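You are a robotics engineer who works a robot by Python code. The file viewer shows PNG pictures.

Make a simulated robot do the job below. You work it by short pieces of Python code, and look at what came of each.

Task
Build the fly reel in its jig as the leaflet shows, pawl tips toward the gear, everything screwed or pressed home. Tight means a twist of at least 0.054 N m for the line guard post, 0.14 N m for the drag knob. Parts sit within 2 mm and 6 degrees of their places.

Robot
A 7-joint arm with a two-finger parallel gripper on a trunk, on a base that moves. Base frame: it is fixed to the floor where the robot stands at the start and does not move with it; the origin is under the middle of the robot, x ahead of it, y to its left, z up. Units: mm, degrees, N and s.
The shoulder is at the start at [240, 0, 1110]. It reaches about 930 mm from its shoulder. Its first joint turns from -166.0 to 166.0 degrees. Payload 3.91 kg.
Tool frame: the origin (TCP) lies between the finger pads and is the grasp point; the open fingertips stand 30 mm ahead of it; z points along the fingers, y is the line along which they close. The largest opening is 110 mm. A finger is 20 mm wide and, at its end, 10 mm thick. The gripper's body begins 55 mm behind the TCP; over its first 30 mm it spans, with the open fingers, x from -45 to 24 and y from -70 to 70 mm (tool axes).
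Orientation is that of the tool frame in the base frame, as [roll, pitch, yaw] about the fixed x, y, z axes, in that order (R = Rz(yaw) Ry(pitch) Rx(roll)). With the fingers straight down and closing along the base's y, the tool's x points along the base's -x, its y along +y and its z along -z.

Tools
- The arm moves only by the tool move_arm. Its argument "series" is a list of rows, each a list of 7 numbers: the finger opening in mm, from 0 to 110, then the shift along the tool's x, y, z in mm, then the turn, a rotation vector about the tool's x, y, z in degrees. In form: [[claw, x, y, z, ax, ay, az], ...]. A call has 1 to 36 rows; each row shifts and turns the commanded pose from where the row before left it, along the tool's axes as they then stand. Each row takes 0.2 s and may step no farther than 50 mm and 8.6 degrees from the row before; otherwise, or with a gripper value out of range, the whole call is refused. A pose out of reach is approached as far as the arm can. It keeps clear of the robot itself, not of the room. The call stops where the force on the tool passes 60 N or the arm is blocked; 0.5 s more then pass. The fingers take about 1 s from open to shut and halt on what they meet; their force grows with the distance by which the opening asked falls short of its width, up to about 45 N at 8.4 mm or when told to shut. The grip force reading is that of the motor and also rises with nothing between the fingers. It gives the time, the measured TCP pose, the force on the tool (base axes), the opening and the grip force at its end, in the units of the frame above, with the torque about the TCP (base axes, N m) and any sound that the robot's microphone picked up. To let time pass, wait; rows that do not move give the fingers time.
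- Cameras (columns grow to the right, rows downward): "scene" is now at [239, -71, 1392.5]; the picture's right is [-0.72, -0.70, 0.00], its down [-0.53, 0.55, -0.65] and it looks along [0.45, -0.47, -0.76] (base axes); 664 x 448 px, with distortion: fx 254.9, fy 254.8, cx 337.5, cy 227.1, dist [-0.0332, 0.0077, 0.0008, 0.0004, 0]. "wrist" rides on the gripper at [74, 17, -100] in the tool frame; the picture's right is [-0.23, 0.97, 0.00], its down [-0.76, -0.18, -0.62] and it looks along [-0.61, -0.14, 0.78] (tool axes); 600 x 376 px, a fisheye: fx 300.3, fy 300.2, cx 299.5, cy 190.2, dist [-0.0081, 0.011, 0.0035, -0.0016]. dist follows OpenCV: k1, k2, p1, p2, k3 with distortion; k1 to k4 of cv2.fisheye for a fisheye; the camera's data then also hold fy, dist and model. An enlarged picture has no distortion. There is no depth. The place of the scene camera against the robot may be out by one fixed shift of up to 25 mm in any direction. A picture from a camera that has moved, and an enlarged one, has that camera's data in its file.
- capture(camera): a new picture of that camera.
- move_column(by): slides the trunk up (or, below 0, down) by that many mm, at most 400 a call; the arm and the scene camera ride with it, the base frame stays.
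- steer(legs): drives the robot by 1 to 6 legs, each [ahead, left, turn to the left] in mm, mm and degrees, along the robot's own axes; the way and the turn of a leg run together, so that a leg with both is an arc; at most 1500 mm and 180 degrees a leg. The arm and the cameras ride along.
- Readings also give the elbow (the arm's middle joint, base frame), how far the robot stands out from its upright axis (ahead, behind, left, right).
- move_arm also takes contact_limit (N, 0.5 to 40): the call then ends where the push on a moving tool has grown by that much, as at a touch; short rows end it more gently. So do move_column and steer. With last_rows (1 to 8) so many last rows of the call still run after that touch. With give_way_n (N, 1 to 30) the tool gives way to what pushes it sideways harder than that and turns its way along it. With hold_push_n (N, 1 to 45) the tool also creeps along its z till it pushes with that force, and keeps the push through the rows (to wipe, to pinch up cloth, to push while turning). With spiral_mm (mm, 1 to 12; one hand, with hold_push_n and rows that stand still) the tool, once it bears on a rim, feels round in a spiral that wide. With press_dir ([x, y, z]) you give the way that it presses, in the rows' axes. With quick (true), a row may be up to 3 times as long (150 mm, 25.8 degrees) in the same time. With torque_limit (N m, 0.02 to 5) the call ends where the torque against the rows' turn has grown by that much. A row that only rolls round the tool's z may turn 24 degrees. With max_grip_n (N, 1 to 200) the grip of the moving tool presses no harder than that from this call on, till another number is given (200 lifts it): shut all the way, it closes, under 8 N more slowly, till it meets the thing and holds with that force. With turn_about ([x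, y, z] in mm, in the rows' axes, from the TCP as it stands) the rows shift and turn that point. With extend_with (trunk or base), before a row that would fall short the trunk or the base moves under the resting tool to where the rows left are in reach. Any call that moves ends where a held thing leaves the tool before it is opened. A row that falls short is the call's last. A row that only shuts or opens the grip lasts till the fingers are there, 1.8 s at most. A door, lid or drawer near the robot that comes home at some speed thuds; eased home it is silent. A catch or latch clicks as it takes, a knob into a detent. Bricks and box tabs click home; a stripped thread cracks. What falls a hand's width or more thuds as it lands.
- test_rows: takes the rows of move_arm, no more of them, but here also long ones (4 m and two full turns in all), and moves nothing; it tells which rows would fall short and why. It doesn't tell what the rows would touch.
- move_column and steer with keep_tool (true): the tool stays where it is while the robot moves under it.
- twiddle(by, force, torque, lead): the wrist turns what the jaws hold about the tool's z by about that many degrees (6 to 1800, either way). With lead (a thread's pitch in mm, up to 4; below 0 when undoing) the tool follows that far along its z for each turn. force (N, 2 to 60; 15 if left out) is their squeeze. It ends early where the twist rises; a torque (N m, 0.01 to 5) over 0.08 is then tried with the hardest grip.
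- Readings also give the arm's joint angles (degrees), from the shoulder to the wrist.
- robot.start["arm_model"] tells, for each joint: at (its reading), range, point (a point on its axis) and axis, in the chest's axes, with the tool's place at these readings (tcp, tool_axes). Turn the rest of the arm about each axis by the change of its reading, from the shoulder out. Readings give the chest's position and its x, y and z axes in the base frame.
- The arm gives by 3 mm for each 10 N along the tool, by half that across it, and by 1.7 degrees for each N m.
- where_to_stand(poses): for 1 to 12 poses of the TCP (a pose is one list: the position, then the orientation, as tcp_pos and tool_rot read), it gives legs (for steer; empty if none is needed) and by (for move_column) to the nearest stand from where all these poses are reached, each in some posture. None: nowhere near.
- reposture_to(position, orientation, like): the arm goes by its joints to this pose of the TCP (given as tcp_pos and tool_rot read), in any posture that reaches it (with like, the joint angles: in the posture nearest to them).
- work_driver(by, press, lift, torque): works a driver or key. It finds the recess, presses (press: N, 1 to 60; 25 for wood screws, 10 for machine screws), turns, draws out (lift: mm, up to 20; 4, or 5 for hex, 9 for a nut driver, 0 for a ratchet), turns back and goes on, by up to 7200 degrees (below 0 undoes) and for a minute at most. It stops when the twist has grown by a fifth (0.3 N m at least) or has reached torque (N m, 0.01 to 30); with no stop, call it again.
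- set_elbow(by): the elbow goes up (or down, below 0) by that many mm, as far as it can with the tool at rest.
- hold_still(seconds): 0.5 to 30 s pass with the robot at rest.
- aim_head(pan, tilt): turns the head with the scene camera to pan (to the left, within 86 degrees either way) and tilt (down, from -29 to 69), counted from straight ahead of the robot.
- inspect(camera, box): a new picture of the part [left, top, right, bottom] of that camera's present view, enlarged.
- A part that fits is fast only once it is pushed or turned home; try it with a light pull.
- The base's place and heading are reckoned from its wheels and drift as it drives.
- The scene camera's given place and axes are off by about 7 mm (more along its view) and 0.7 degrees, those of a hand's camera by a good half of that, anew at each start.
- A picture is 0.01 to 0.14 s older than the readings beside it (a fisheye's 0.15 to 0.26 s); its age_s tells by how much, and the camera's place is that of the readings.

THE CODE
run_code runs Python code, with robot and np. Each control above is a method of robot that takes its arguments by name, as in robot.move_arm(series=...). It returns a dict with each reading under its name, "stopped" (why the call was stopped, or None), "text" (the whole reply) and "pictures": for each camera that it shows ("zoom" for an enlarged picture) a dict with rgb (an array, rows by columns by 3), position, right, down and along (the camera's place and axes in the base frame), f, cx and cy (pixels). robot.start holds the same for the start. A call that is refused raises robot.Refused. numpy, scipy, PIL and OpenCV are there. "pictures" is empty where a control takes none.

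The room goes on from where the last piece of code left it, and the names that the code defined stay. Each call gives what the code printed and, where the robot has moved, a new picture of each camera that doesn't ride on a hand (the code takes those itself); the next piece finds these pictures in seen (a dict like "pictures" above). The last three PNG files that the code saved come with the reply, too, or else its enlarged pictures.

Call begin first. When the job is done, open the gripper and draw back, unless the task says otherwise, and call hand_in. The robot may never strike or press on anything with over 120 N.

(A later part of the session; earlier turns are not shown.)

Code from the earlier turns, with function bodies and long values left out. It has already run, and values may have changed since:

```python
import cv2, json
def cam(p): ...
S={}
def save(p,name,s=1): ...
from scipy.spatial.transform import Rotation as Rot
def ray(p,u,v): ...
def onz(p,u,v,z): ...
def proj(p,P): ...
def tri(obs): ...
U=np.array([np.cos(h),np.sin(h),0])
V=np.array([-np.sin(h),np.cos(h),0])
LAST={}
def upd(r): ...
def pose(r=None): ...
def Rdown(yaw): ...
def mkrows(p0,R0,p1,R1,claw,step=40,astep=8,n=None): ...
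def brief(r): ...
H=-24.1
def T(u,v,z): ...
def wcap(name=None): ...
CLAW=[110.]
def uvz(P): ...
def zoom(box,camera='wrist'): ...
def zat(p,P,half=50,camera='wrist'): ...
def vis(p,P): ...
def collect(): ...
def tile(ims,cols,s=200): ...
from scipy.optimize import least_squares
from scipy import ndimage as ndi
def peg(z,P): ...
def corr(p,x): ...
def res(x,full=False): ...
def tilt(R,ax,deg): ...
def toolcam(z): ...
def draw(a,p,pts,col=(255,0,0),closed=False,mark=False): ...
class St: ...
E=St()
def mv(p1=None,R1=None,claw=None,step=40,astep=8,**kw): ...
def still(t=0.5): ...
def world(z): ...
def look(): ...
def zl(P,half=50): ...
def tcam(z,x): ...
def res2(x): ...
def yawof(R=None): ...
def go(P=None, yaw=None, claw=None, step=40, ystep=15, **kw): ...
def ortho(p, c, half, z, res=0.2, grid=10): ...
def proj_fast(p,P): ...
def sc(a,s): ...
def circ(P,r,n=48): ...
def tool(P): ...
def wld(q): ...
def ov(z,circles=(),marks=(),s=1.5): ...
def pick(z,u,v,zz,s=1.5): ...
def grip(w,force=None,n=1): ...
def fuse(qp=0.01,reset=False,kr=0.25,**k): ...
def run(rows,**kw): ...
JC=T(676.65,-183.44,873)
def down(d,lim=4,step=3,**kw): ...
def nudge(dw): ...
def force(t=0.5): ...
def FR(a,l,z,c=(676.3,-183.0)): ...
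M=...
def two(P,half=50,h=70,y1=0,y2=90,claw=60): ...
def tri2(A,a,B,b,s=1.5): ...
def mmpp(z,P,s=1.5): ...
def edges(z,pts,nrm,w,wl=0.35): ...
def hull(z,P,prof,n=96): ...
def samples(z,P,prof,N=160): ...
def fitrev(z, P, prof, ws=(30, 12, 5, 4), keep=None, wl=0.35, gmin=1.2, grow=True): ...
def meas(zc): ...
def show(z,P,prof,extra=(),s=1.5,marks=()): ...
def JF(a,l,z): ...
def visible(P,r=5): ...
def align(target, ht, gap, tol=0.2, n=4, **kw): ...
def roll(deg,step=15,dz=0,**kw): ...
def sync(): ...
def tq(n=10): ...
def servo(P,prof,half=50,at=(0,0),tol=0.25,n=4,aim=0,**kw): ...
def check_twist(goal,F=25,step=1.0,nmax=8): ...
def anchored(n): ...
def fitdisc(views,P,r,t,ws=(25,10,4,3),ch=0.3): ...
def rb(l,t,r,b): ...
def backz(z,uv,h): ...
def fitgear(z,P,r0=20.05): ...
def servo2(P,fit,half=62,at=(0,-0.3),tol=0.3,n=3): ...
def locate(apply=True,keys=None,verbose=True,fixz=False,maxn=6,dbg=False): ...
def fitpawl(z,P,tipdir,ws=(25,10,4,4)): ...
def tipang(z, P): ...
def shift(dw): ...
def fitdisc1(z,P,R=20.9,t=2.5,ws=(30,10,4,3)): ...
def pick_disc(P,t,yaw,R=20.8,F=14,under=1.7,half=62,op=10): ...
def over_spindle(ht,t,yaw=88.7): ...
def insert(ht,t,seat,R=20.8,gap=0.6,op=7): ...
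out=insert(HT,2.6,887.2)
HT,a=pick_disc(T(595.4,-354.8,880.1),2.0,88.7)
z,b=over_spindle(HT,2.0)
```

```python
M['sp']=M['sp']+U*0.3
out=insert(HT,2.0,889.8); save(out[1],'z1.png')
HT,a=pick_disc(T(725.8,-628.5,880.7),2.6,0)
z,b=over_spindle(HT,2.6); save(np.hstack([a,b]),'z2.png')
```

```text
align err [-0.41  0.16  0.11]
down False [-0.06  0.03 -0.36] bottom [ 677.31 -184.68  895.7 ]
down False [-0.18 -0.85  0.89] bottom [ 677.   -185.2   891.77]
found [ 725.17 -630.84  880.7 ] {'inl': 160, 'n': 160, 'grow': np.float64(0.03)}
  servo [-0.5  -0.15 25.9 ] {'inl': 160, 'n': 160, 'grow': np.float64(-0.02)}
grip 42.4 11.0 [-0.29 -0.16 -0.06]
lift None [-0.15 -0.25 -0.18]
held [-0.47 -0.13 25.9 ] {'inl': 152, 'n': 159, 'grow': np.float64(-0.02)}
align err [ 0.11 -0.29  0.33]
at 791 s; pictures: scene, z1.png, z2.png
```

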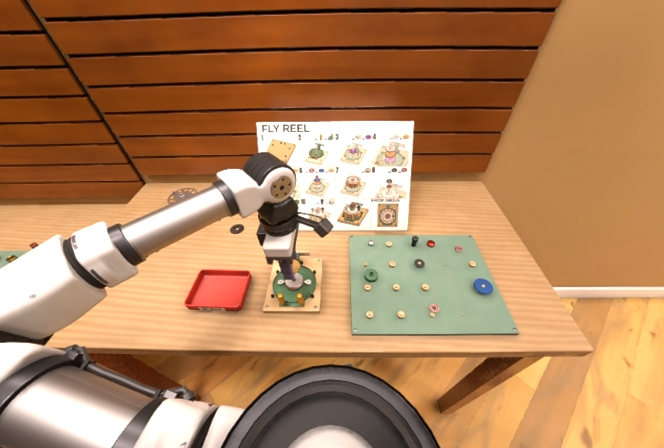

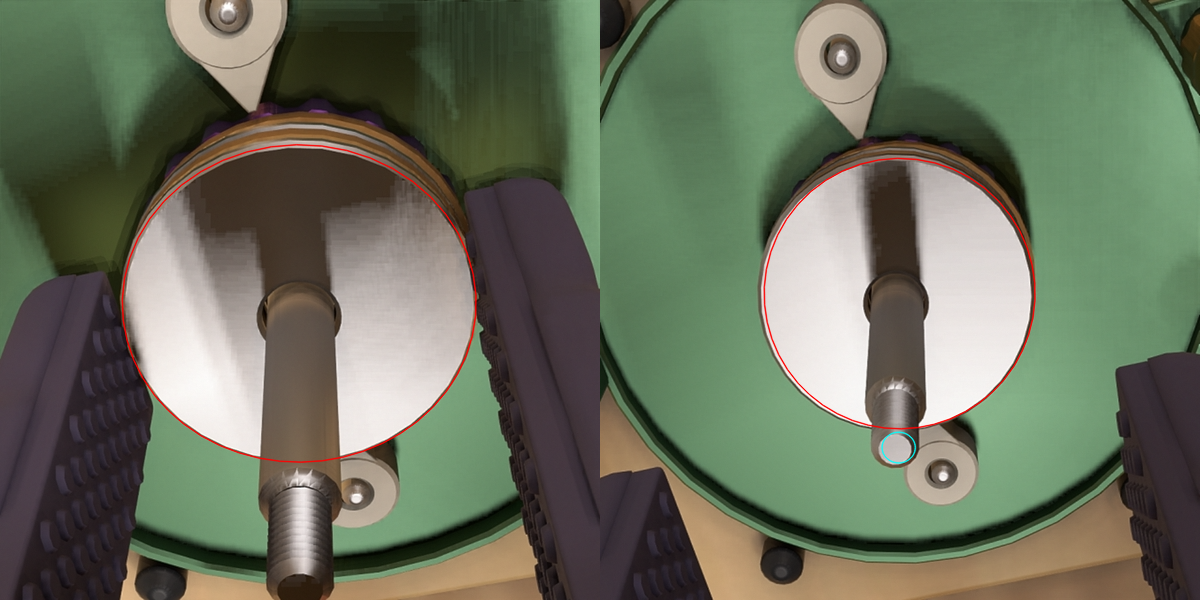

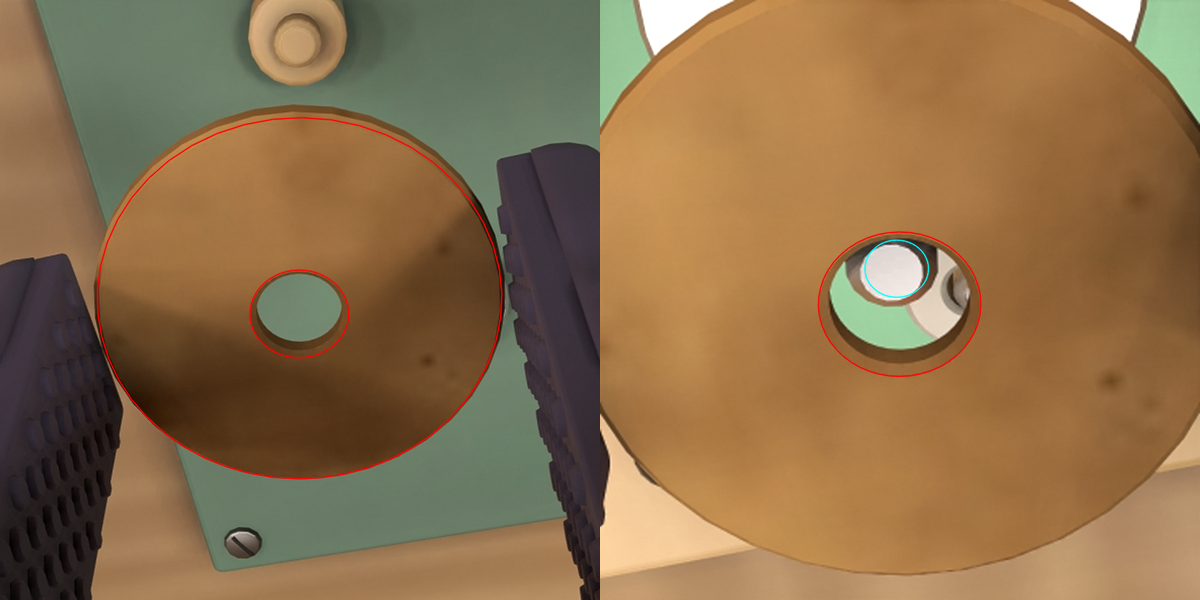

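```python
M['sp']=pick(z,292,272,940.9,1); print(uvz(M['sp']))
out=insert(HT,2.6,891.8); save(out[1],'z1.png')
HT,a=pick_disc(T(658.3,-627.8,881.9),4.0,88.7,under=0.6)
z,b=over_spindle(HT,4.0); save(np.hstack([a,b]),'z2.png')
```

```text
[ 676.66 -184.27  940.9 ]
align err [-0.39 -0.24  0.08]
down False [-0.19  0.    0.34] bottom [ 677.07 -184.11  896.91]
down False [0.3  0.18 0.  ] bottom [ 677.13 -184.01  893.8 ]
found [ 658.17 -629.18  881.9 ] {'inl': 150, 'n': 160, 'grow': np.float64(-0.19)}
  servo [ 0.88  0.13 25.11] {'inl': 151, 'n': 160, 'grow': np.float64(-0.24)}
  servo [ 0.42  0.12 25.15] {'inl': 151, 'n': 160, 'grow': np.float64(-0.09)}
  servo [ 0.54 -0.41 25.26] {'inl': 152, 'n': 160, 'grow': np.float64(-0.16)}
  servo [ 0.43 -0.46 25.33] {'inl': 151, 'n': 160, 'grow': np.float64(-0.12)}
grip 40.5 12.5 [-0.3  -0.29  0.35]
lift None [-0.01  0.49 -0.36]
held [ 0.45 -0.06 25.33] {'inl': 134, 'n': 157, 'grow': np.float64(-0.17)}
align err [ 0.09 -0.14  0.3 ]
at 827 s; pictures: scene, z1.png, z2.png
```

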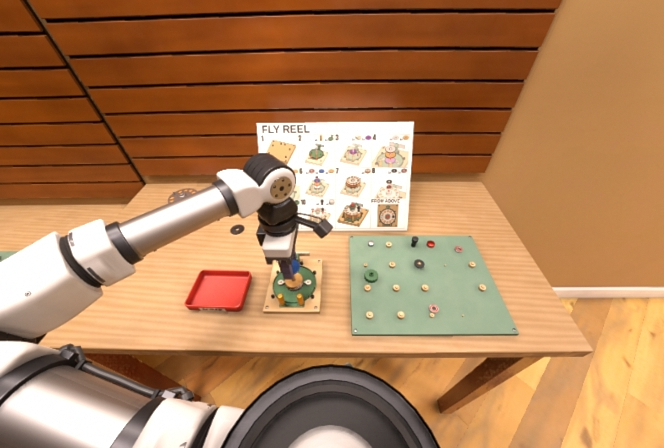

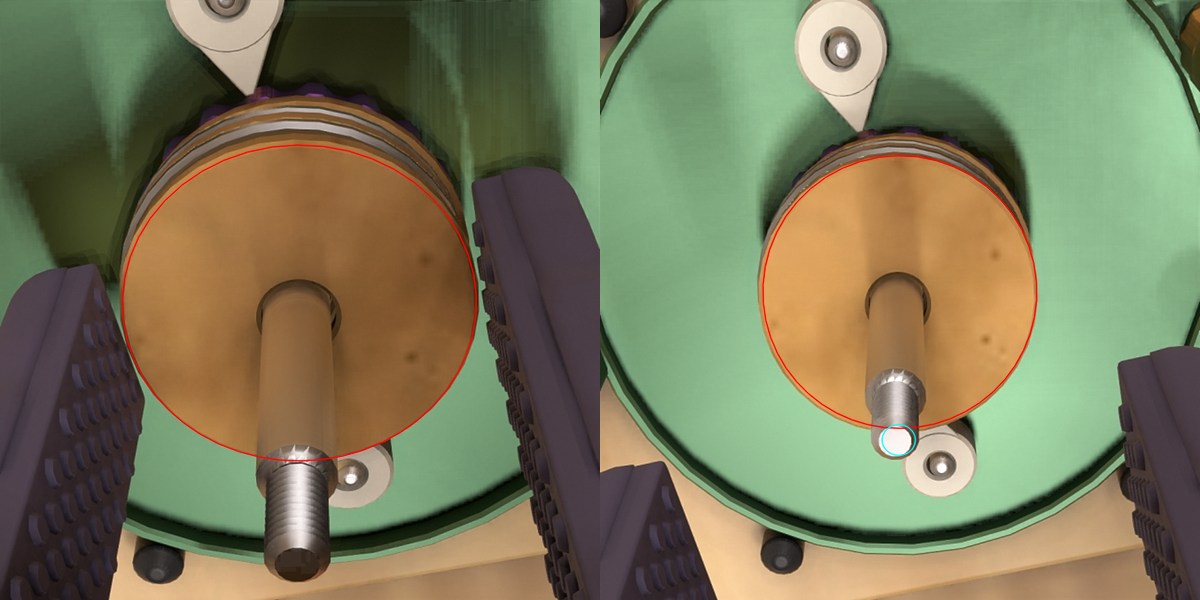

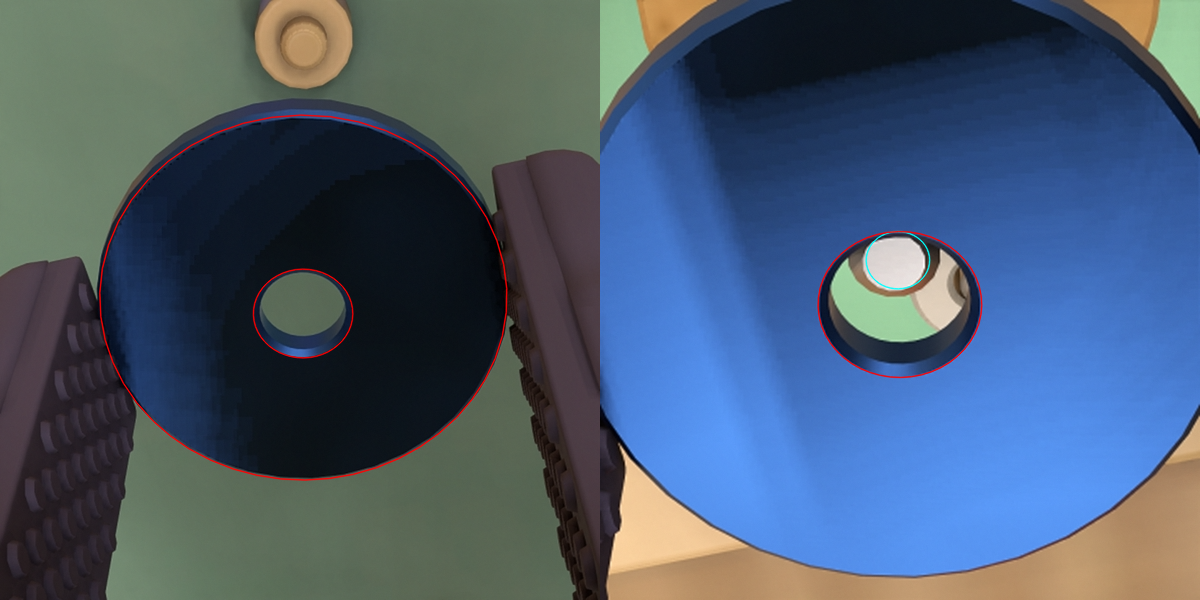

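```python
M['sp']=pick(z,294,263,940.9,1); print(uvz(M['sp']))
out=insert(HT,4.0,894.4); save(out[1],'z1.png')
A,B=two(T(610,-499,874),45,60,0,90,claw=40); save(np.hstack([A['rgb'],B['rgb']]),'z2.png')
go(E.p+[0,0,40])
A2,B2=two(T(779,-614,874),45,60,90,0,claw=40); save(np.hstack([A2['rgb'],B2['rgb']]),'z3.png')
```

```text
[ 676.92 -184.12  940.9 ]
align err [0.4  0.16 0.34]
down False [ 0.15  0.07 -0.07] bottom [ 677.89 -184.38  898.86]
down False [0.04 0.46 0.7 ] bottom [ 677.11 -184.31  895.29]
at 853 s; pictures: scene, z1.png, z2.png, z3.png
```

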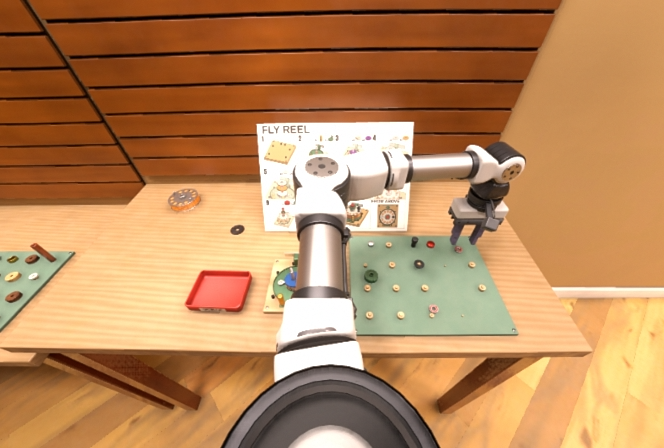

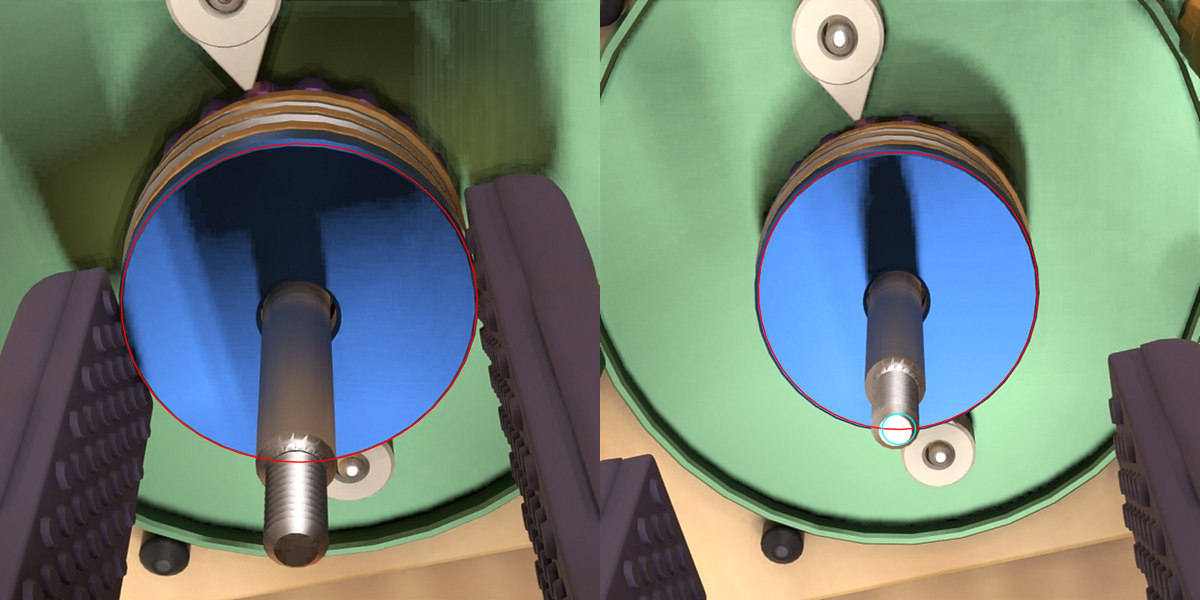

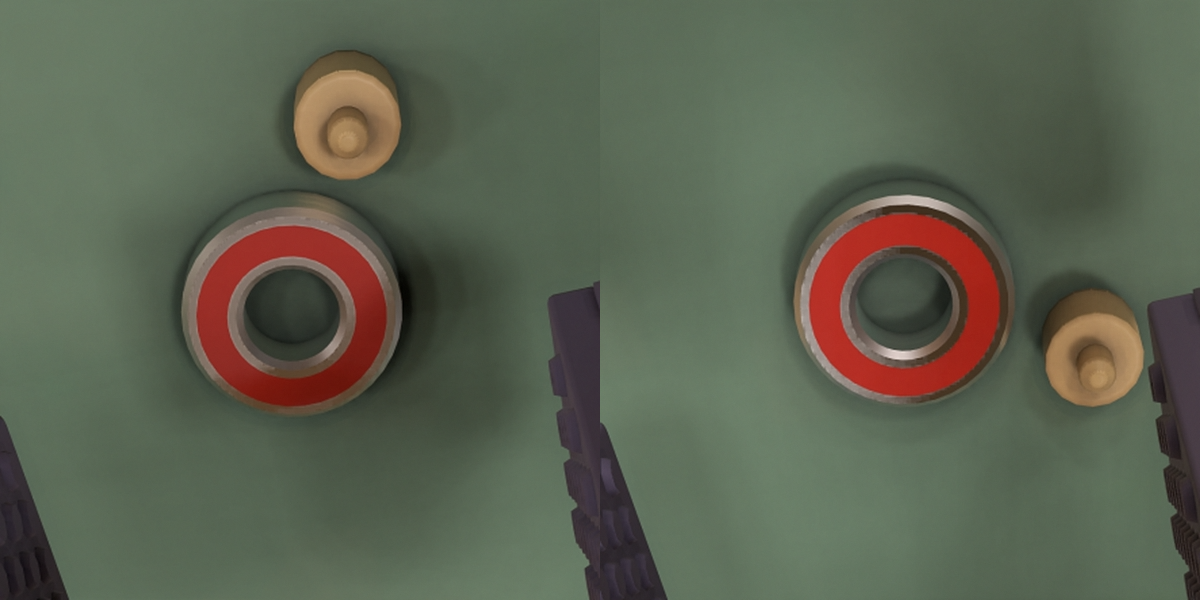

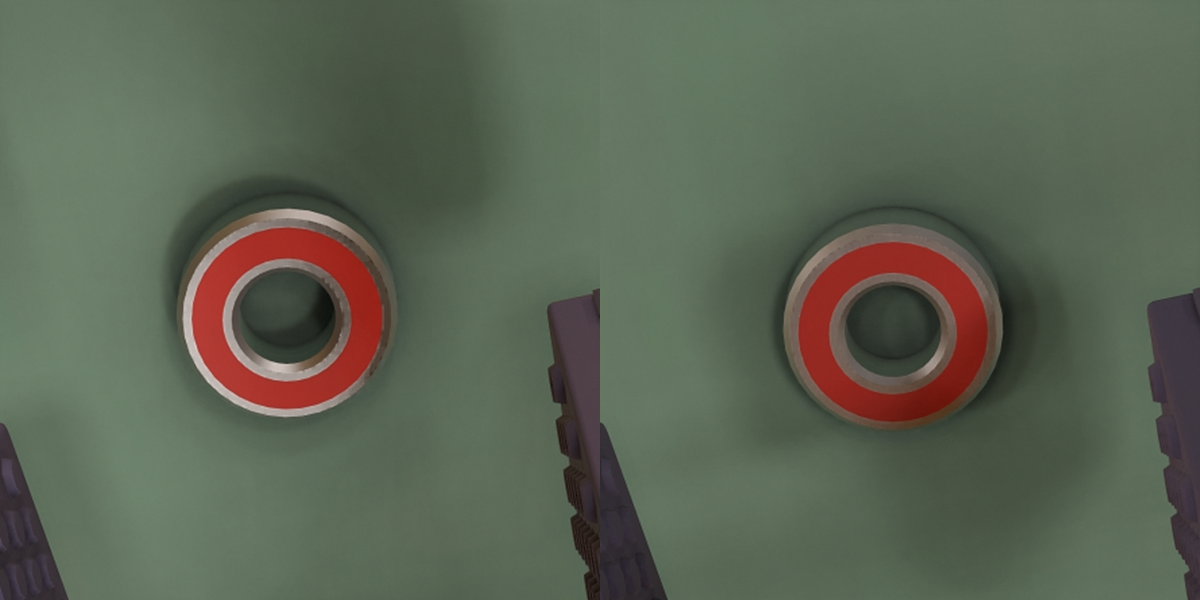

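```python
def fitred(z,P):
    lab=cv2.cvtColor(z['rgb'].astype(np.float32)/255,cv2.COLOR_RGB2Lab)
    m=ndi.binary_opening(lab[...,1]>28,iterations=2); L,n=ndi.label(m); u,v=proj_fast(z,np.array([P],float))[0]
    c=[(np.hypot(*(np.array(ndi.center_of_mass(L==i))-[v,u])),i) for i in range(1,n+1) if (L==i).sum()>2000]; m=L==min(c)[1]
    c=max(cv2.findContours(m.astype(np.uint8),cv2.RETR_EXTERNAL,cv2.CHAIN_APPROX_NONE)[0],key=len)[:,0].astype(float)
    Q=backz(z,c,P[2])[:,:2]; f=lambda x:np.hypot(*(Q-x[:2]).T)-x[2]
    x=least_squares(f,[*Q.mean(0),8.5],loss='cauchy',f_scale=0.1).x
    return np.array([x[0],x[1],P[2]]),dict(r=round(float(x[2]),2),med=round(float(np.median(abs(f(x)))),3))
for Z,P in((A,T(610,-499,874.8)),(B,T(610,-499,874.8)),(A2,T(779,-614,874.8)),(B2,T(779,-614,874.8))):
    Q,i=fitred(Z,P); print(uvz(Q),i)
print('OD',220*mmpp(B2,Q,1),'peg',uvz(onz(A,347,140,881)))
def pick_flat(P,t,yaw,fit,Rr,F=14,op=10,half=45,lift=1.0):
    P=np.array(P,float)
    if np.linalg.norm((E.p-P)[:2])>8:
        go([E.p[0],E.p[1],max(990,E.p[2])],step=25); go([P[0],P[1],990],yaw,claw=2*Rr+op)
    go([P[0],P[1],max(918,P[2]+38)],yaw,claw=2*Rr+op,step=15); P,z=servo2(P,fit,half=half,n=2,tol=0.8)
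    go([E.p[0],E.p[1],904],step=6); r=down(8,2,1); zt=E.p[2]; print(bool(r['stopped']),'tips at',zt-30)
    assert r['stopped'] and abs(zt-30-870)<1.8
    nudge([0,0,lift]); P[2]=zt-30+t
    P,z=servo2(P,fit,half=half,n=3,tol=0.6); ht=tool(P)
    grip(2*Rr+4); grip(0,F); print('grip',LAST['gripper_width'],LAST['finger_force'],force())
    go(E.p+[0,0,12],step=4); go([E.p[0],E.p[1],990],step=20); still()
    z=zl(wld(ht),half); Q,info=fit(z,wld(ht)); print('held',tool(Q),info)
    return tool(Q),z
M['sp']=pick(out[0],296,430,940.9,1); print(uvz(M['sp']))
HT,zh=pick_flat(Q,5,0,fitred,10)
a=ov(zh,[(wld(HT),8.6),(wld(HT),5)],s=1)
z,b=over_spindle(HT,5.0); save(np.hstack([a,b]),'z2.png')
```

```text
[ 609.7  -499.63  874.8 ] {'r': 8.46, 'med': 0.019}
[ 609.28 -500.06  874.8 ] {'r': 8.5, 'med': 0.02}
[ 780.1  -614.17  874.8 ] {'r': 8.48, 'med': 0.02}
[ 780.17 -614.84  874.8 ] {'r': 8.49, 'med': 0.022}
OD 19.917263956717566 peg [ 593.26 -491.22  881.  ]
[ 677.23 -184.02  940.9 ]
  servo [-0.89  0.11 43.13] {'r': 8.41, 'med': 0.053}
  servo [ 0.2  0.1 43.1] {'r': 8.4, 'med': 0.067}
True tips at 870.5
  servo [ 1.16 -0.08 26.  ] {'r': 8.36, 'med': 0.076}
  servo [ 0.16 -0.1  25.75] {'r': 5.83, 'med': 2.473}
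grip 20.0 12.0 [ 0.25 -0.21  0.16]
held [ 0.44 -0.16 25.75] {'r': 8.17, 'med': 0.131}
align err [-0.59  0.51  0.21]
at 875 s; pictures: scene, z2.png
```

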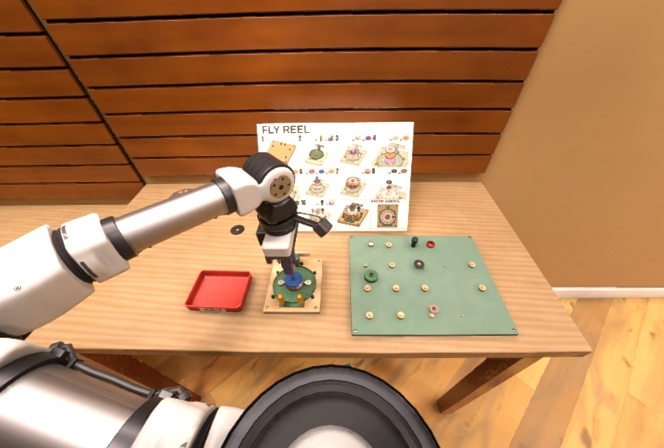

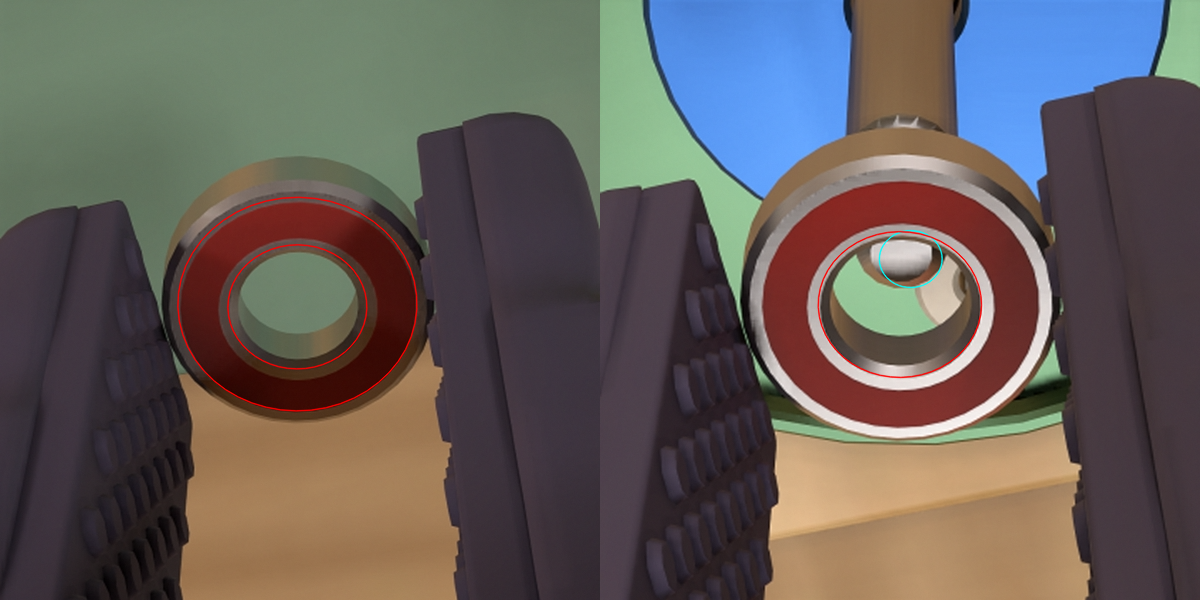

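```python
M['sp']=pick(z,300,253,940.9,1); print(uvz(M['sp']))
HB=HT+[0,0,5]
align(M['sp'],HB,2,n=4,tol=0.45,verbose=False)
for k in range(3):
    r=down(wld(HB)[2]-896,4+k,2); f=force(); locate(verbose=False); print(bool(r['stopped']),f,'bottom',uvz(wld(HB)))
    if wld(HB)[2]<900: break
z=zl(wld(HT),60); save(ov(z,[(wld(HT),8.5)]),'z1.png')
```

```text
[ 677.76 -184.58  940.9 ]
align err [-0.06 -0.    0.2 ]
True [ 0.69 -0.8   0.55] bottom [ 677.25 -184.37  899.13]
at 883 s; pictures: scene, z1.png
```

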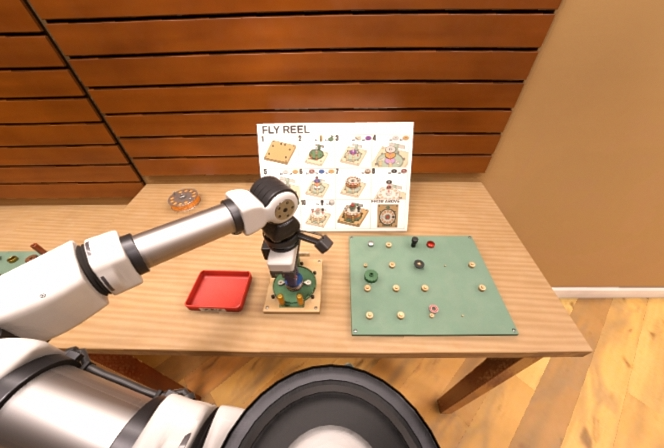

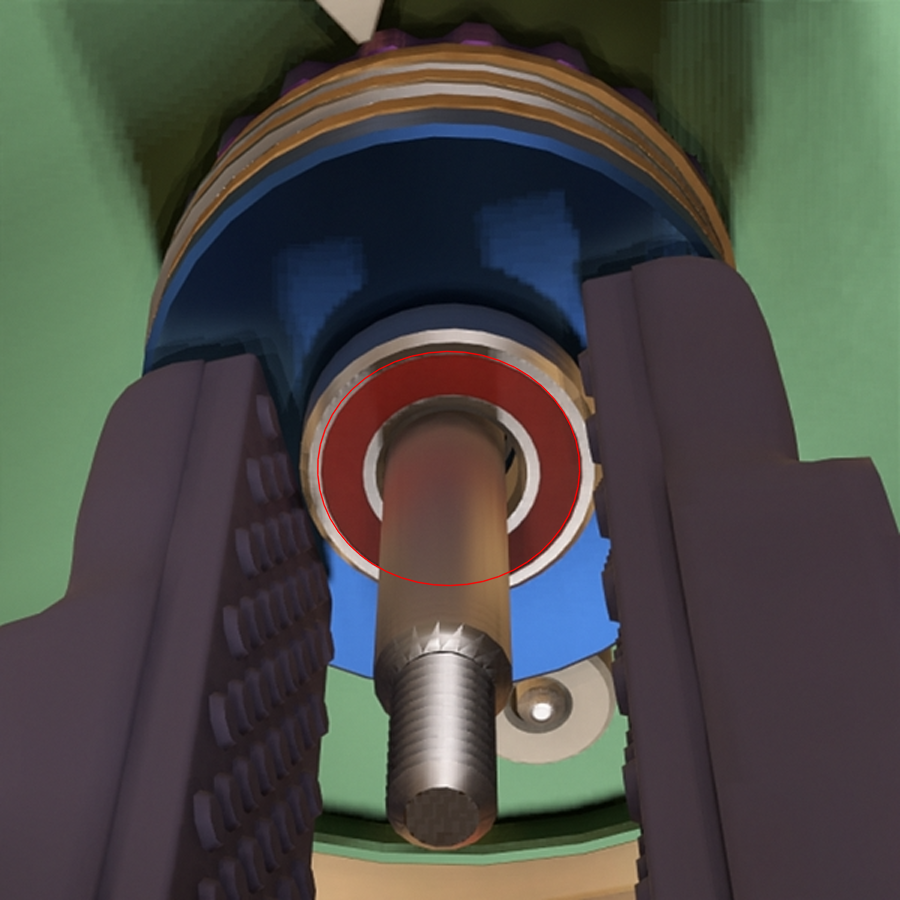

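```python
r=run([[CLAW[0],0,0,0,0,0,0]]*6,hold_push_n=8); print(r['mean force'],r['tcp_pos'])
nudge([0,0,2.5]); print(force()); locate(); print(uvz(wld(HB)))
grip(27); go(E.p+[0,0,10],step=5); go([E.p[0],E.p[1],1000],step=20); still()
z=zl(JC+[0,0,30],70); save(z,'z1.png',1.5)
# head camera offset from the jig
s=robot.capture(camera='scene')['pictures']['scene']
for zz in(870,880,890): print(uvz(onz(S['e'],184,197,zz)))
q=dict(S['e_jig']); 
print(uvz(onz(S['e'],293.5,285,873)))
for P in (T(975,225,900),):
    rot=list(Rot.from_matrix(Rdown(H+60)).as_euler('xyz',degrees=True))
    print(robot.where_to_stand(poses=[list(map(float,P))+rot,list(map(float,P+[0,0,100]))+rot,list(map(float,T(677,-184,950)))+rot,list(map(float,T(792,-545,905)))+rot])['text'])
```

```text
[0.04, -0.2, 6.17] [544.2, -443.7, 929.4]
[-0.17  0.22  2.64]
  locate [1.06 0.93 1.17] [('nr', 0.25), ('fr', 0.2), ('tr', 0.21)] 
[ 677.09 -184.31  898.89]
[1039.71  232.88  870.  ]
[1026.96  223.11  880.  ]
[1014.2   213.35  890.  ]
[ 695.62 -180.15  873.  ]
legs: [[225.0, 225.0, 0.0]]
by: -200.0
at 888 s; pictures: scene, z1.png
```

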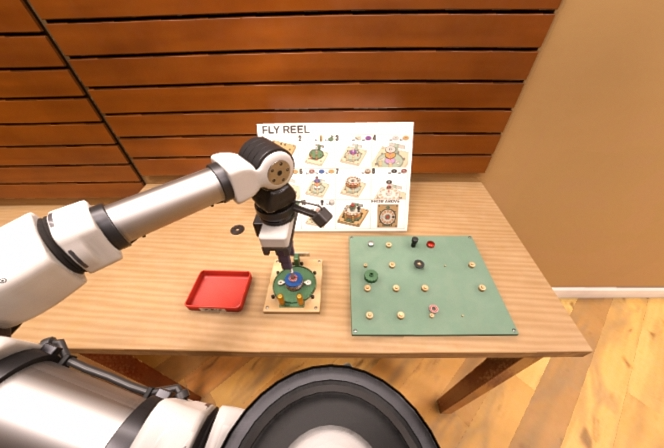

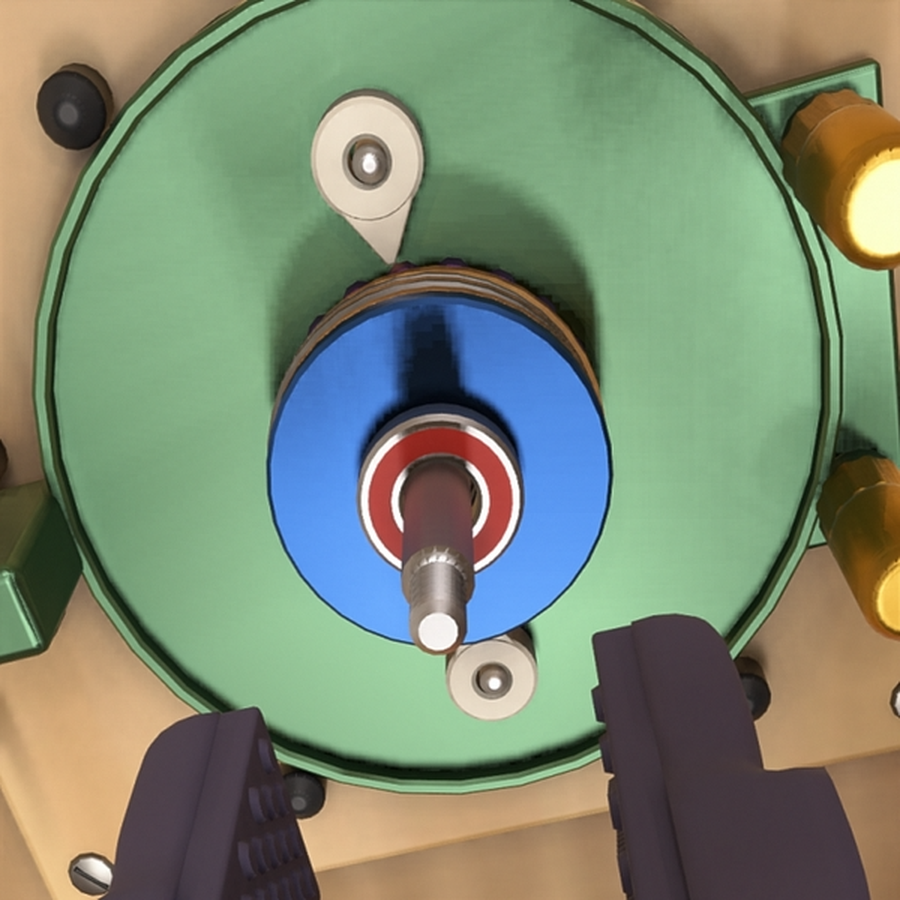

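```python
go(T(690,-184,1060),40,claw=110)
HOME=LAST['robot x, y, heading']
r=upd(robot.steer(legs=[[0,330,0],[50,0,0]])); print(r['text']); fuse(reset=True,kr=1)
print(uvz(E.p))
go(T(900,200,1020),20); still(); brief(LAST); print(LAST['joint angles'],LAST['elbow'])
p=look(); save(p,'w.png',1.5)
```

```text
time_s: 893.6
tcp_pos: [728.8, -179.9, 1057.5]
tool_rot: [179.9, 0.0, -164.3]
contact_force: [-0.3, 0.7, -0.1]
torque: [0.0, 0.01, -0.01]
gripper_width: 110.0
finger_force: 0.0
joint angles: [-79.3, 101.8, 70.8, 123.2, 69.5, 99.1, 92.5]
elbow: [586.7, 147.3, 1198.5]
trunk travel left (down, up): [-626.0, 57.0]
robot x, y, heading: [140.6, -19.6, -24.3]
stands out: [656.0, 340.0, 409.0, 340.0]
chest position: [267.2, -81.0, 1110.9]
chest axes: [[0.9114, -0.4114, -0.0006], [0.4114, 0.9114, 0.0], [0.0006, -0.0003, 1.0]]
head pan, tilt: [-0.1, 45.0]
[ 738.73  133.37 1057.5 ]
{'time_s': 895.7, 'tcp_pos': [901.5, -182.0, 1023.5], 'tool_rot': [179.9, 0.2, 176.1], 'contact_force': [-0.3, -0.7, 0.0], 'torque': [-0.01, 0.01, 0.03], 'gripper_width': 110.0, 'finger_force': 0.1, 'stopped': None}
    ['mean force: [-0.26, -0.59, 0.04]']
[-63.8, 100.1, 83.0, 90.2, 79.9, 96.8, 131.9] [652.5, 77.6, 1177.7]
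at 896 s; pictures: scene, w.png
```

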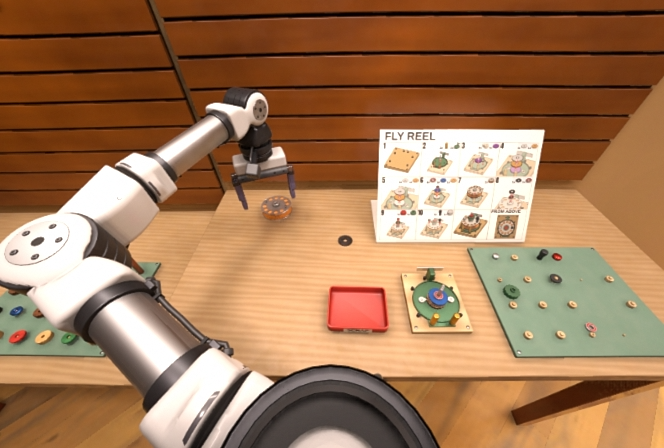

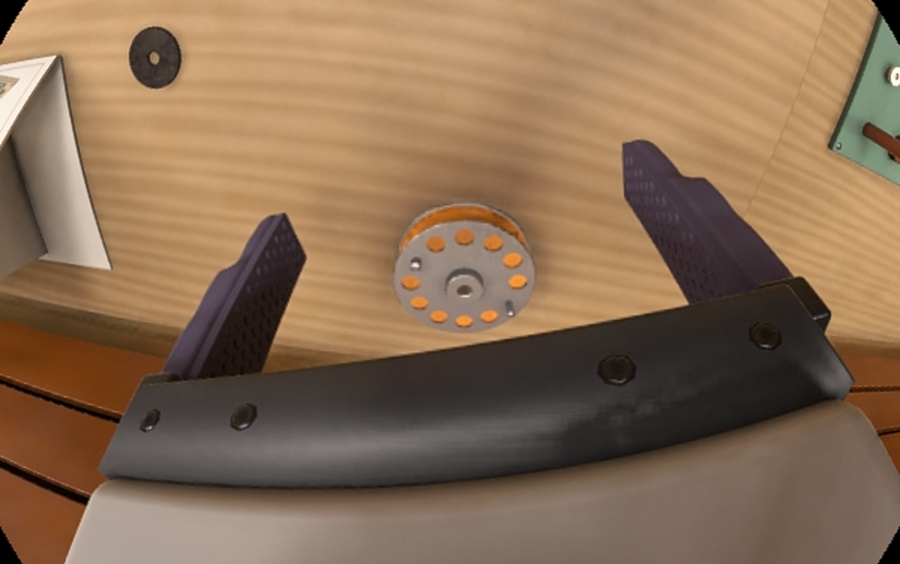

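```python
Z0=zl(onz(p,465/1.5,275/1.5,888),60)
PS=onz(p,464/1.5,289/1.5,897); print(uvz(PS)); print('back edge',uvz(onz(p,200/1.5,310/1.5,860)),uvz(onz(p,880/1.5,345/1.5,860)))
go(PS+[0,0,90]-U*20,20); still(); A=zl(PS-[0,0,12],85)
go(PS+[0,0,90]-V*20,100); still(); B=zl(PS-[0,0,12],85); print(LAST['joint angles'])
save(A,'z1.png',1.5);save(B,'z2.png',1.5);save(Z0,'z3.png',1.5)
```

```text
[1009.96  223.51  897.  ]
back edge [1092.96    4.06  860.  ] [1064.58  779.16  860.  ]
[-45.0, 98.3, 90.8, 59.7, 82.6, 93.4, 64.9]
at 900 s; pictures: scene, z1.png, z2.png, z3.png
```

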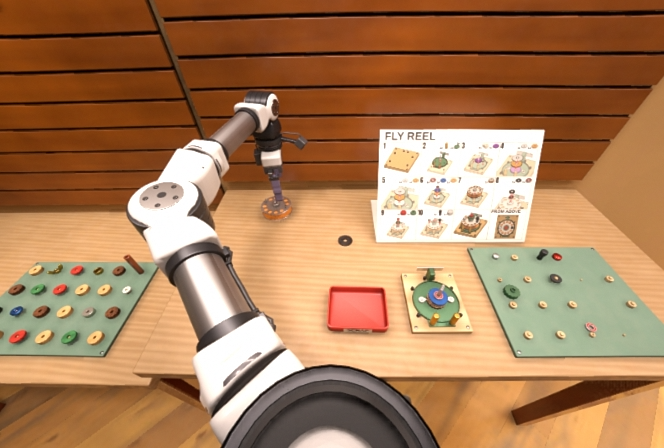

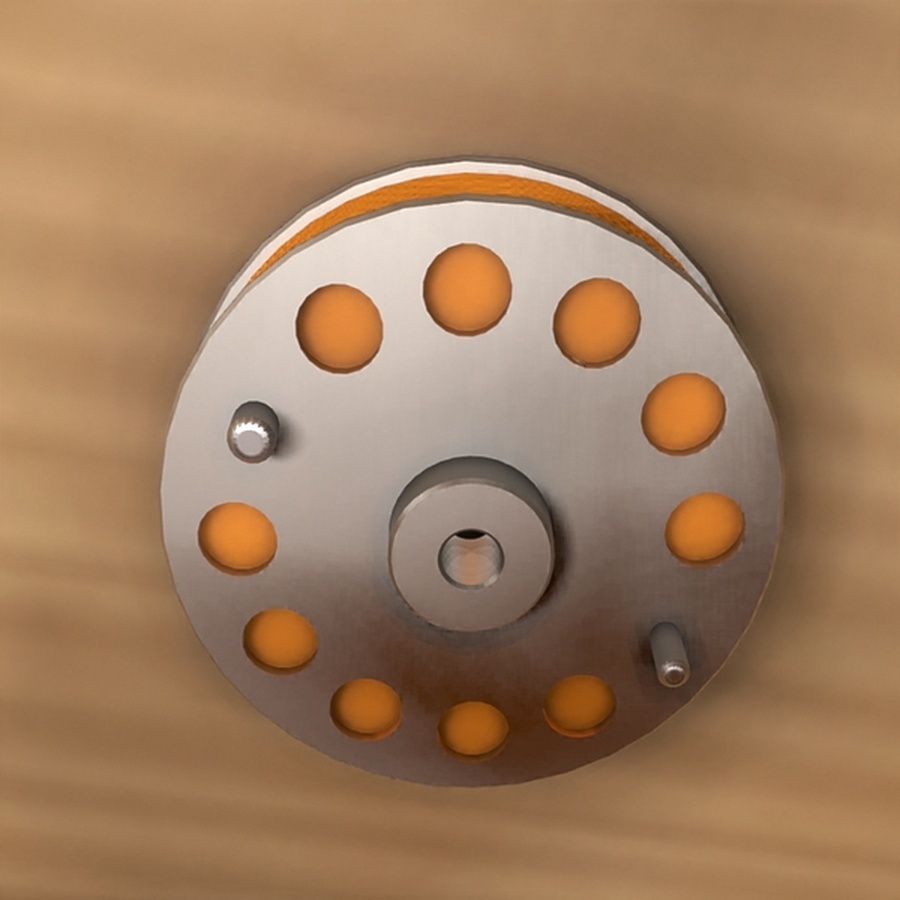

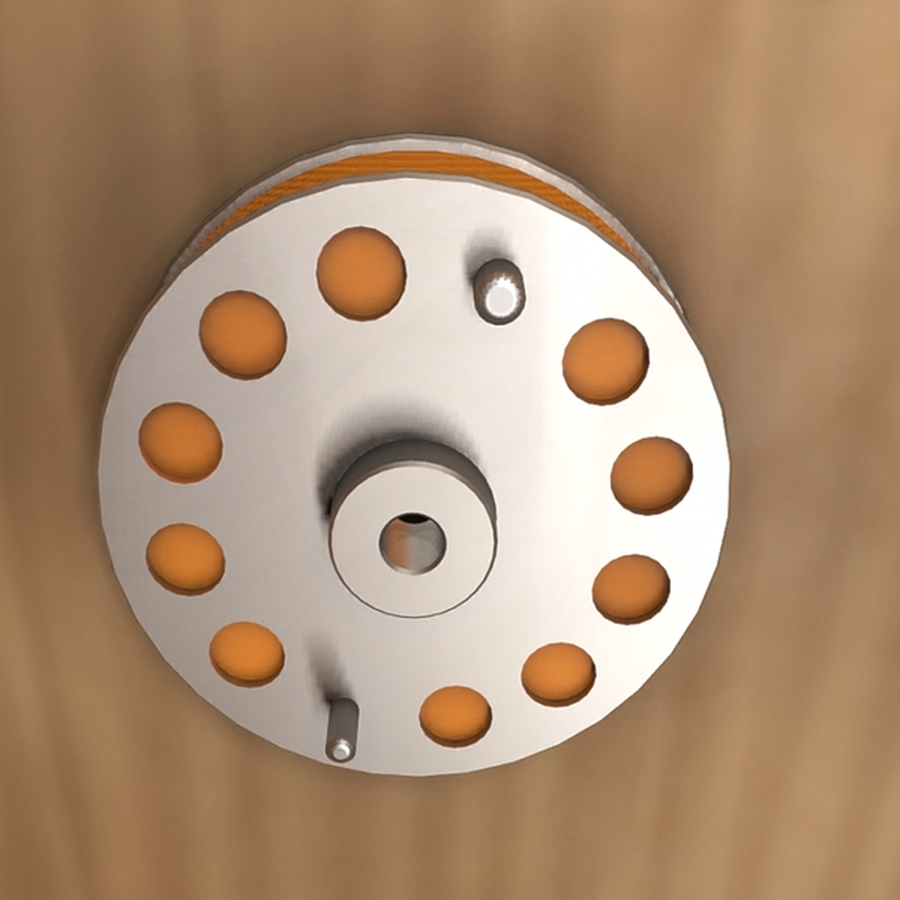

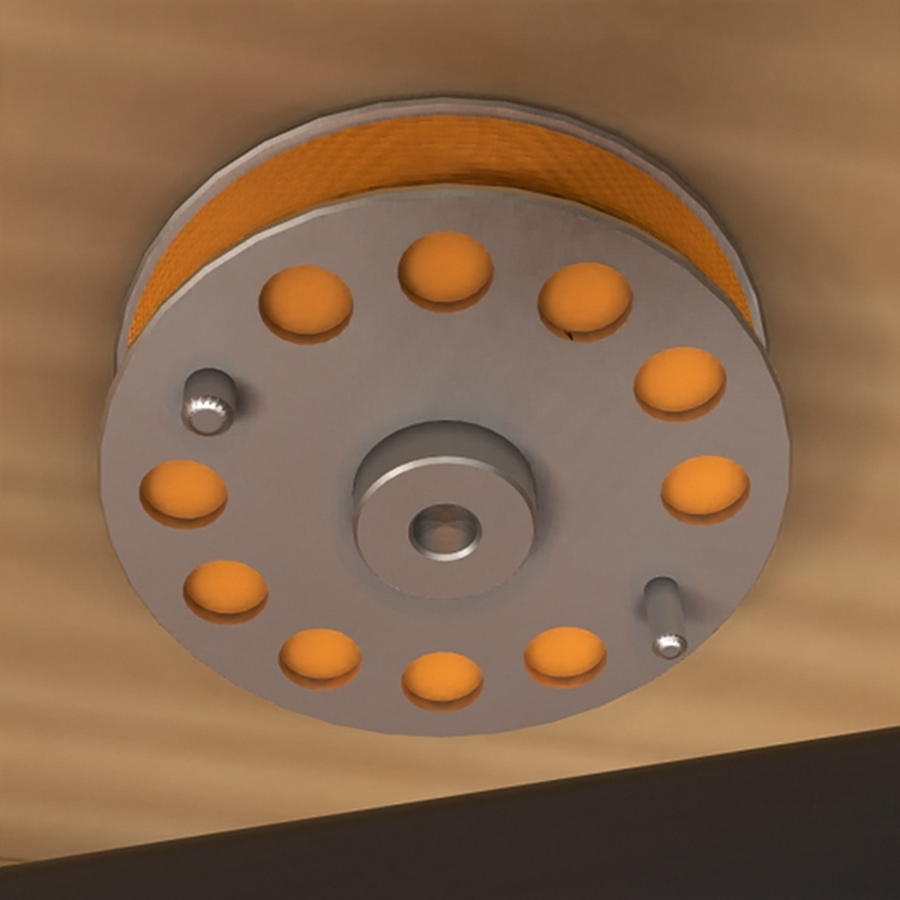

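```python
print(force(),uvz(E.p))
go(PS+[0,0,90]-U*20,20,claw=50)
SPL={}
for n,a,b,c in [('hub',(471,559),(413,544),(445,533)),('wpin',(252,443),(500,301),(207,420)),('hpin',(674,675),(341,752),(670,646)),('h1',(467,289),(605,361),(446,271)),('h2',(473,731),(186,559),(442,682)),('h3',(237,538),(361,273),(184,494)),('h4',(705,527),(455,716),(705,490))]:
    X,e=tri([(A,*sc(a,1.5)),(B,*sc(b,1.5)),(Z0,*sc(c,1.5))]); SPL[n]=uvz(X); print(n,uvz(X),e)
d=SPL['hpin']-SPL['wpin']; print(np.hypot(*d[:2]),np.degrees(np.arctan2(d[1],d[0])))
hub=T(*SPL['hub']); fz=np.mean([SPL[k][2] for k in('h1','h2','h3','h4')])
print('hub dia',167*mmpp(B,hub),'flange',632*mmpp(B,T(*SPL['hub'][:2],fz)),'bore',66*mmpp(B,hub),fz)
Ph=pick(Z0,445,533,hub[2])
save(ov(Z0,[(Ph,11),([Ph[0],Ph[1],fz],44),([Ph[0],Ph[1],860],44,(0,0,255))]),'z1.png')
```

```text
[-0.16  0.04 -0.2 ] [1010.49  203.83  985.51]
hub [1015.04  226.29  893.52] [1.21, 0.24, 1.42]
wpin [1001.75  193.01  891.55] [1.27, 0.37, 1.46]
hpin [1028.42  259.71  897.35] [1.31, 0.31, 1.6]
h1 [986.33 218.88 865.36] [4.46, 7.85, 5.14]
h2 [1050.76  231.34  884.55] [1.34, 0.22, 1.53]
h3 [1020.31  190.59  884.15] [1.09, 0.31, 1.28]
h4 [1009.91  261.93  884.71] [1.2, 0.26, 1.41]
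71.83396383292653 68.20144747140407
hub dia 24.545023550455415 flange 97.81627971113848 bore 9.70042846904226 879.6942351416533
at 903 s; pictures: scene, z1.png
```

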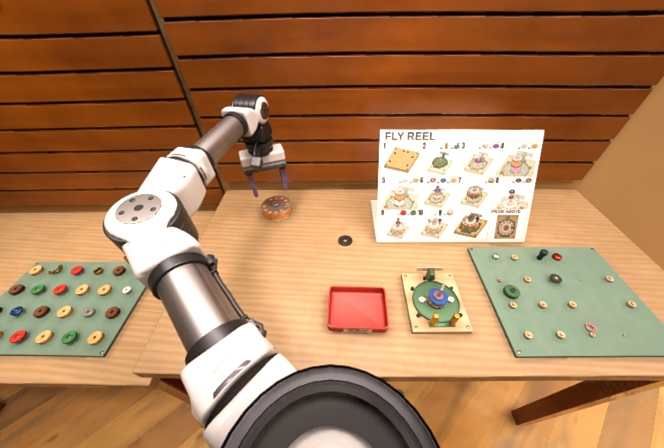

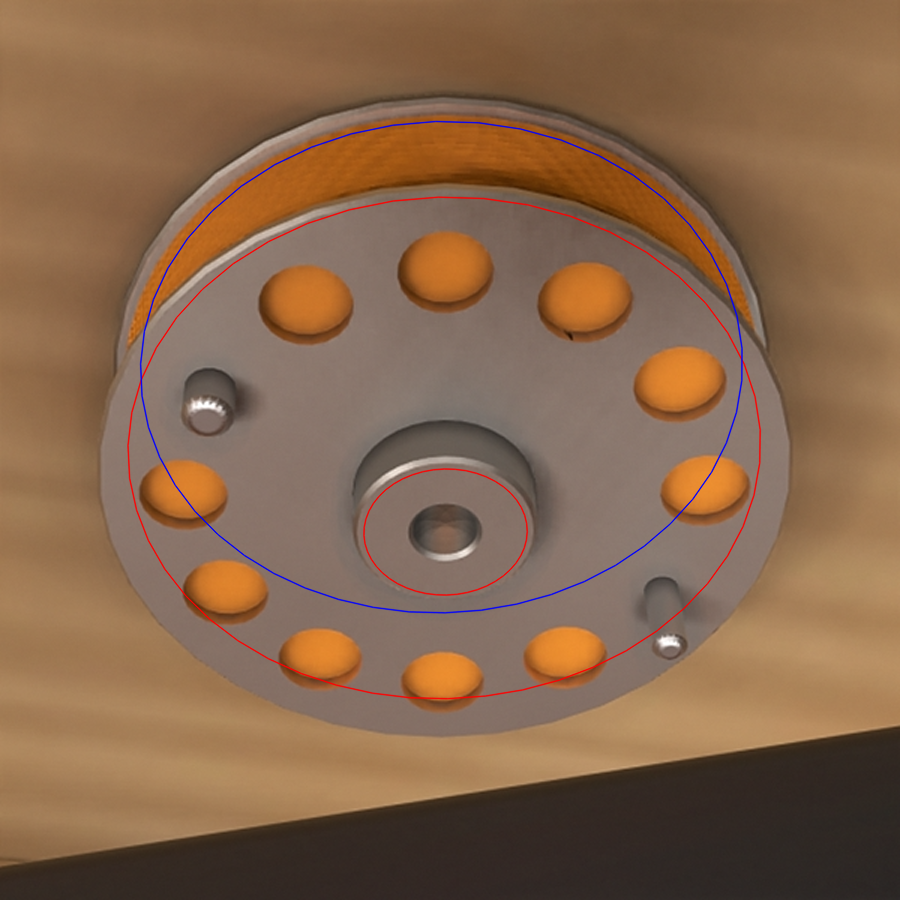

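```python
def fitspool(z,P,dz=9.0):
    # P: hub top centre. Uses the ten orange holes; returns centre and the pin line's direction (mod 180)
    lab=cv2.cvtColor(z['rgb'].astype(np.float32)/255,cv2.COLOR_RGB2Lab)
    m=ndi.binary_opening((lab[...,2]>0.62*lab[...,0]+2)&(lab[...,1]>14)&(lab[...,2]>24),iterations=2); L,n=ndi.label(m); C=[]
    for i in range(1,n+1):
        c=max(cv2.findContours((L==i).astype(np.uint8),cv2.RETR_EXTERNAL,cv2.CHAIN_APPROX_NONE)[0],key=len)[:,0].astype(float)
        if len(c)<60: continue
        Q=backz(z,c,P[2]-dz)[:,:2]; f=lambda x:np.hypot(*(Q-x[:2]).T)-x[2]
        s=least_squares(f,[*Q.mean(0),6],loss='cauchy',f_scale=0.15)
        if 5.2<s.x[2]<7 and np.median(abs(f(s.x)))<0.2: C.append(s.x[:2])
    C=np.array(C); f=lambda x:np.hypot(*(C-x[:2]).T)-x[2]
    if len(C)>=5: x=least_squares(f,[*P[:2],36],loss='cauchy',f_scale=0.3).x
    else: x=np.array([*least_squares(lambda y:f([*y,36]) if 0 else np.hypot(*(C-y).T)-36,P[:2]).x,36])
    a=np.arctan2(*(C-x[:2]).T[::-1])-np.radians(H); ph=np.degrees(np.angle(np.exp(12j*a).sum()))/12
    return np.array([x[0],x[1],P[2]]),dict(n=len(C),r=round(float(x[2]),2),ph30=round(float(ph%30),2))
for Z in(A,B,Z0): Q,i=fitspool(Z,hub); print(uvz(Q),i)
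PS=hub.copy()
go([PS[0],PS[1],960],15,claw=36,step=15); print(LAST['joint angles'],force()); PS,z=servo2(PS,fitspool,half=110,n=2,tol=0.8)
go([E.p[0],E.p[1],930],step=8,contact_limit=5); PS,z=servo2(PS,fitspool,half=125,n=2,tol=0.8)
r=down(E.p[2]-912,2,1.5); zt=E.p[2]; print(bool(r['stopped']),'tips',zt-30)
nudge([0,0,1.0]); PS[2]=zt-30+9; PS,z=servo2(PS,fitspool,half=125,n=3,tol=0.6)
save(ov(z,[(PS,11.7),(PS,4.85),(PS-[0,0,9],47.5)]),'z1.png')
```

```text
[1015.44  227.48  893.52] {'n': 10, 'r': 36.11, 'ph30': 8.27}
[1015.11  226.73  893.52] {'n': 10, 'r': 36.07, 'ph30': 7.91}
[1014.87  224.84  893.52] {'n': 10, 'r': 35.94, 'ph30': 7.9}
[-45.3, 95.0, 89.9, 56.8, 85.6, 92.6, 153.3] [-0.64 -0.14  0.26]
  servo [-0.81 -0.17 65.71] {'n': 10, 'r': 36.11, 'ph30': 8.15}
  servo [ 0.12 -0.06 65.34] {'n': 10, 'r': 36.03, 'ph30': 8.16}
  servo [-0.46 -1.03 36.67] {'n': 8, 'r': 35.92, 'ph30': 8.34}
  servo [ 0.39  0.3  36.76] {'n': 9, 'r': 35.79, 'ph30': 8.26}
True tips 885.8
  servo [ 0.14  0.72 22.  ] {'n': 8, 'r': 35.61, 'ph30': 8.15}
  servo [-0.22 -1.45 21.96] {'n': 7, 'r': 35.69, 'ph30': 8.1}
  servo [ 0.72  0.02 22.16] {'n': 5, 'r': 35.58, 'ph30': 8.02}
at 918 s; pictures: scene, z1.png
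```

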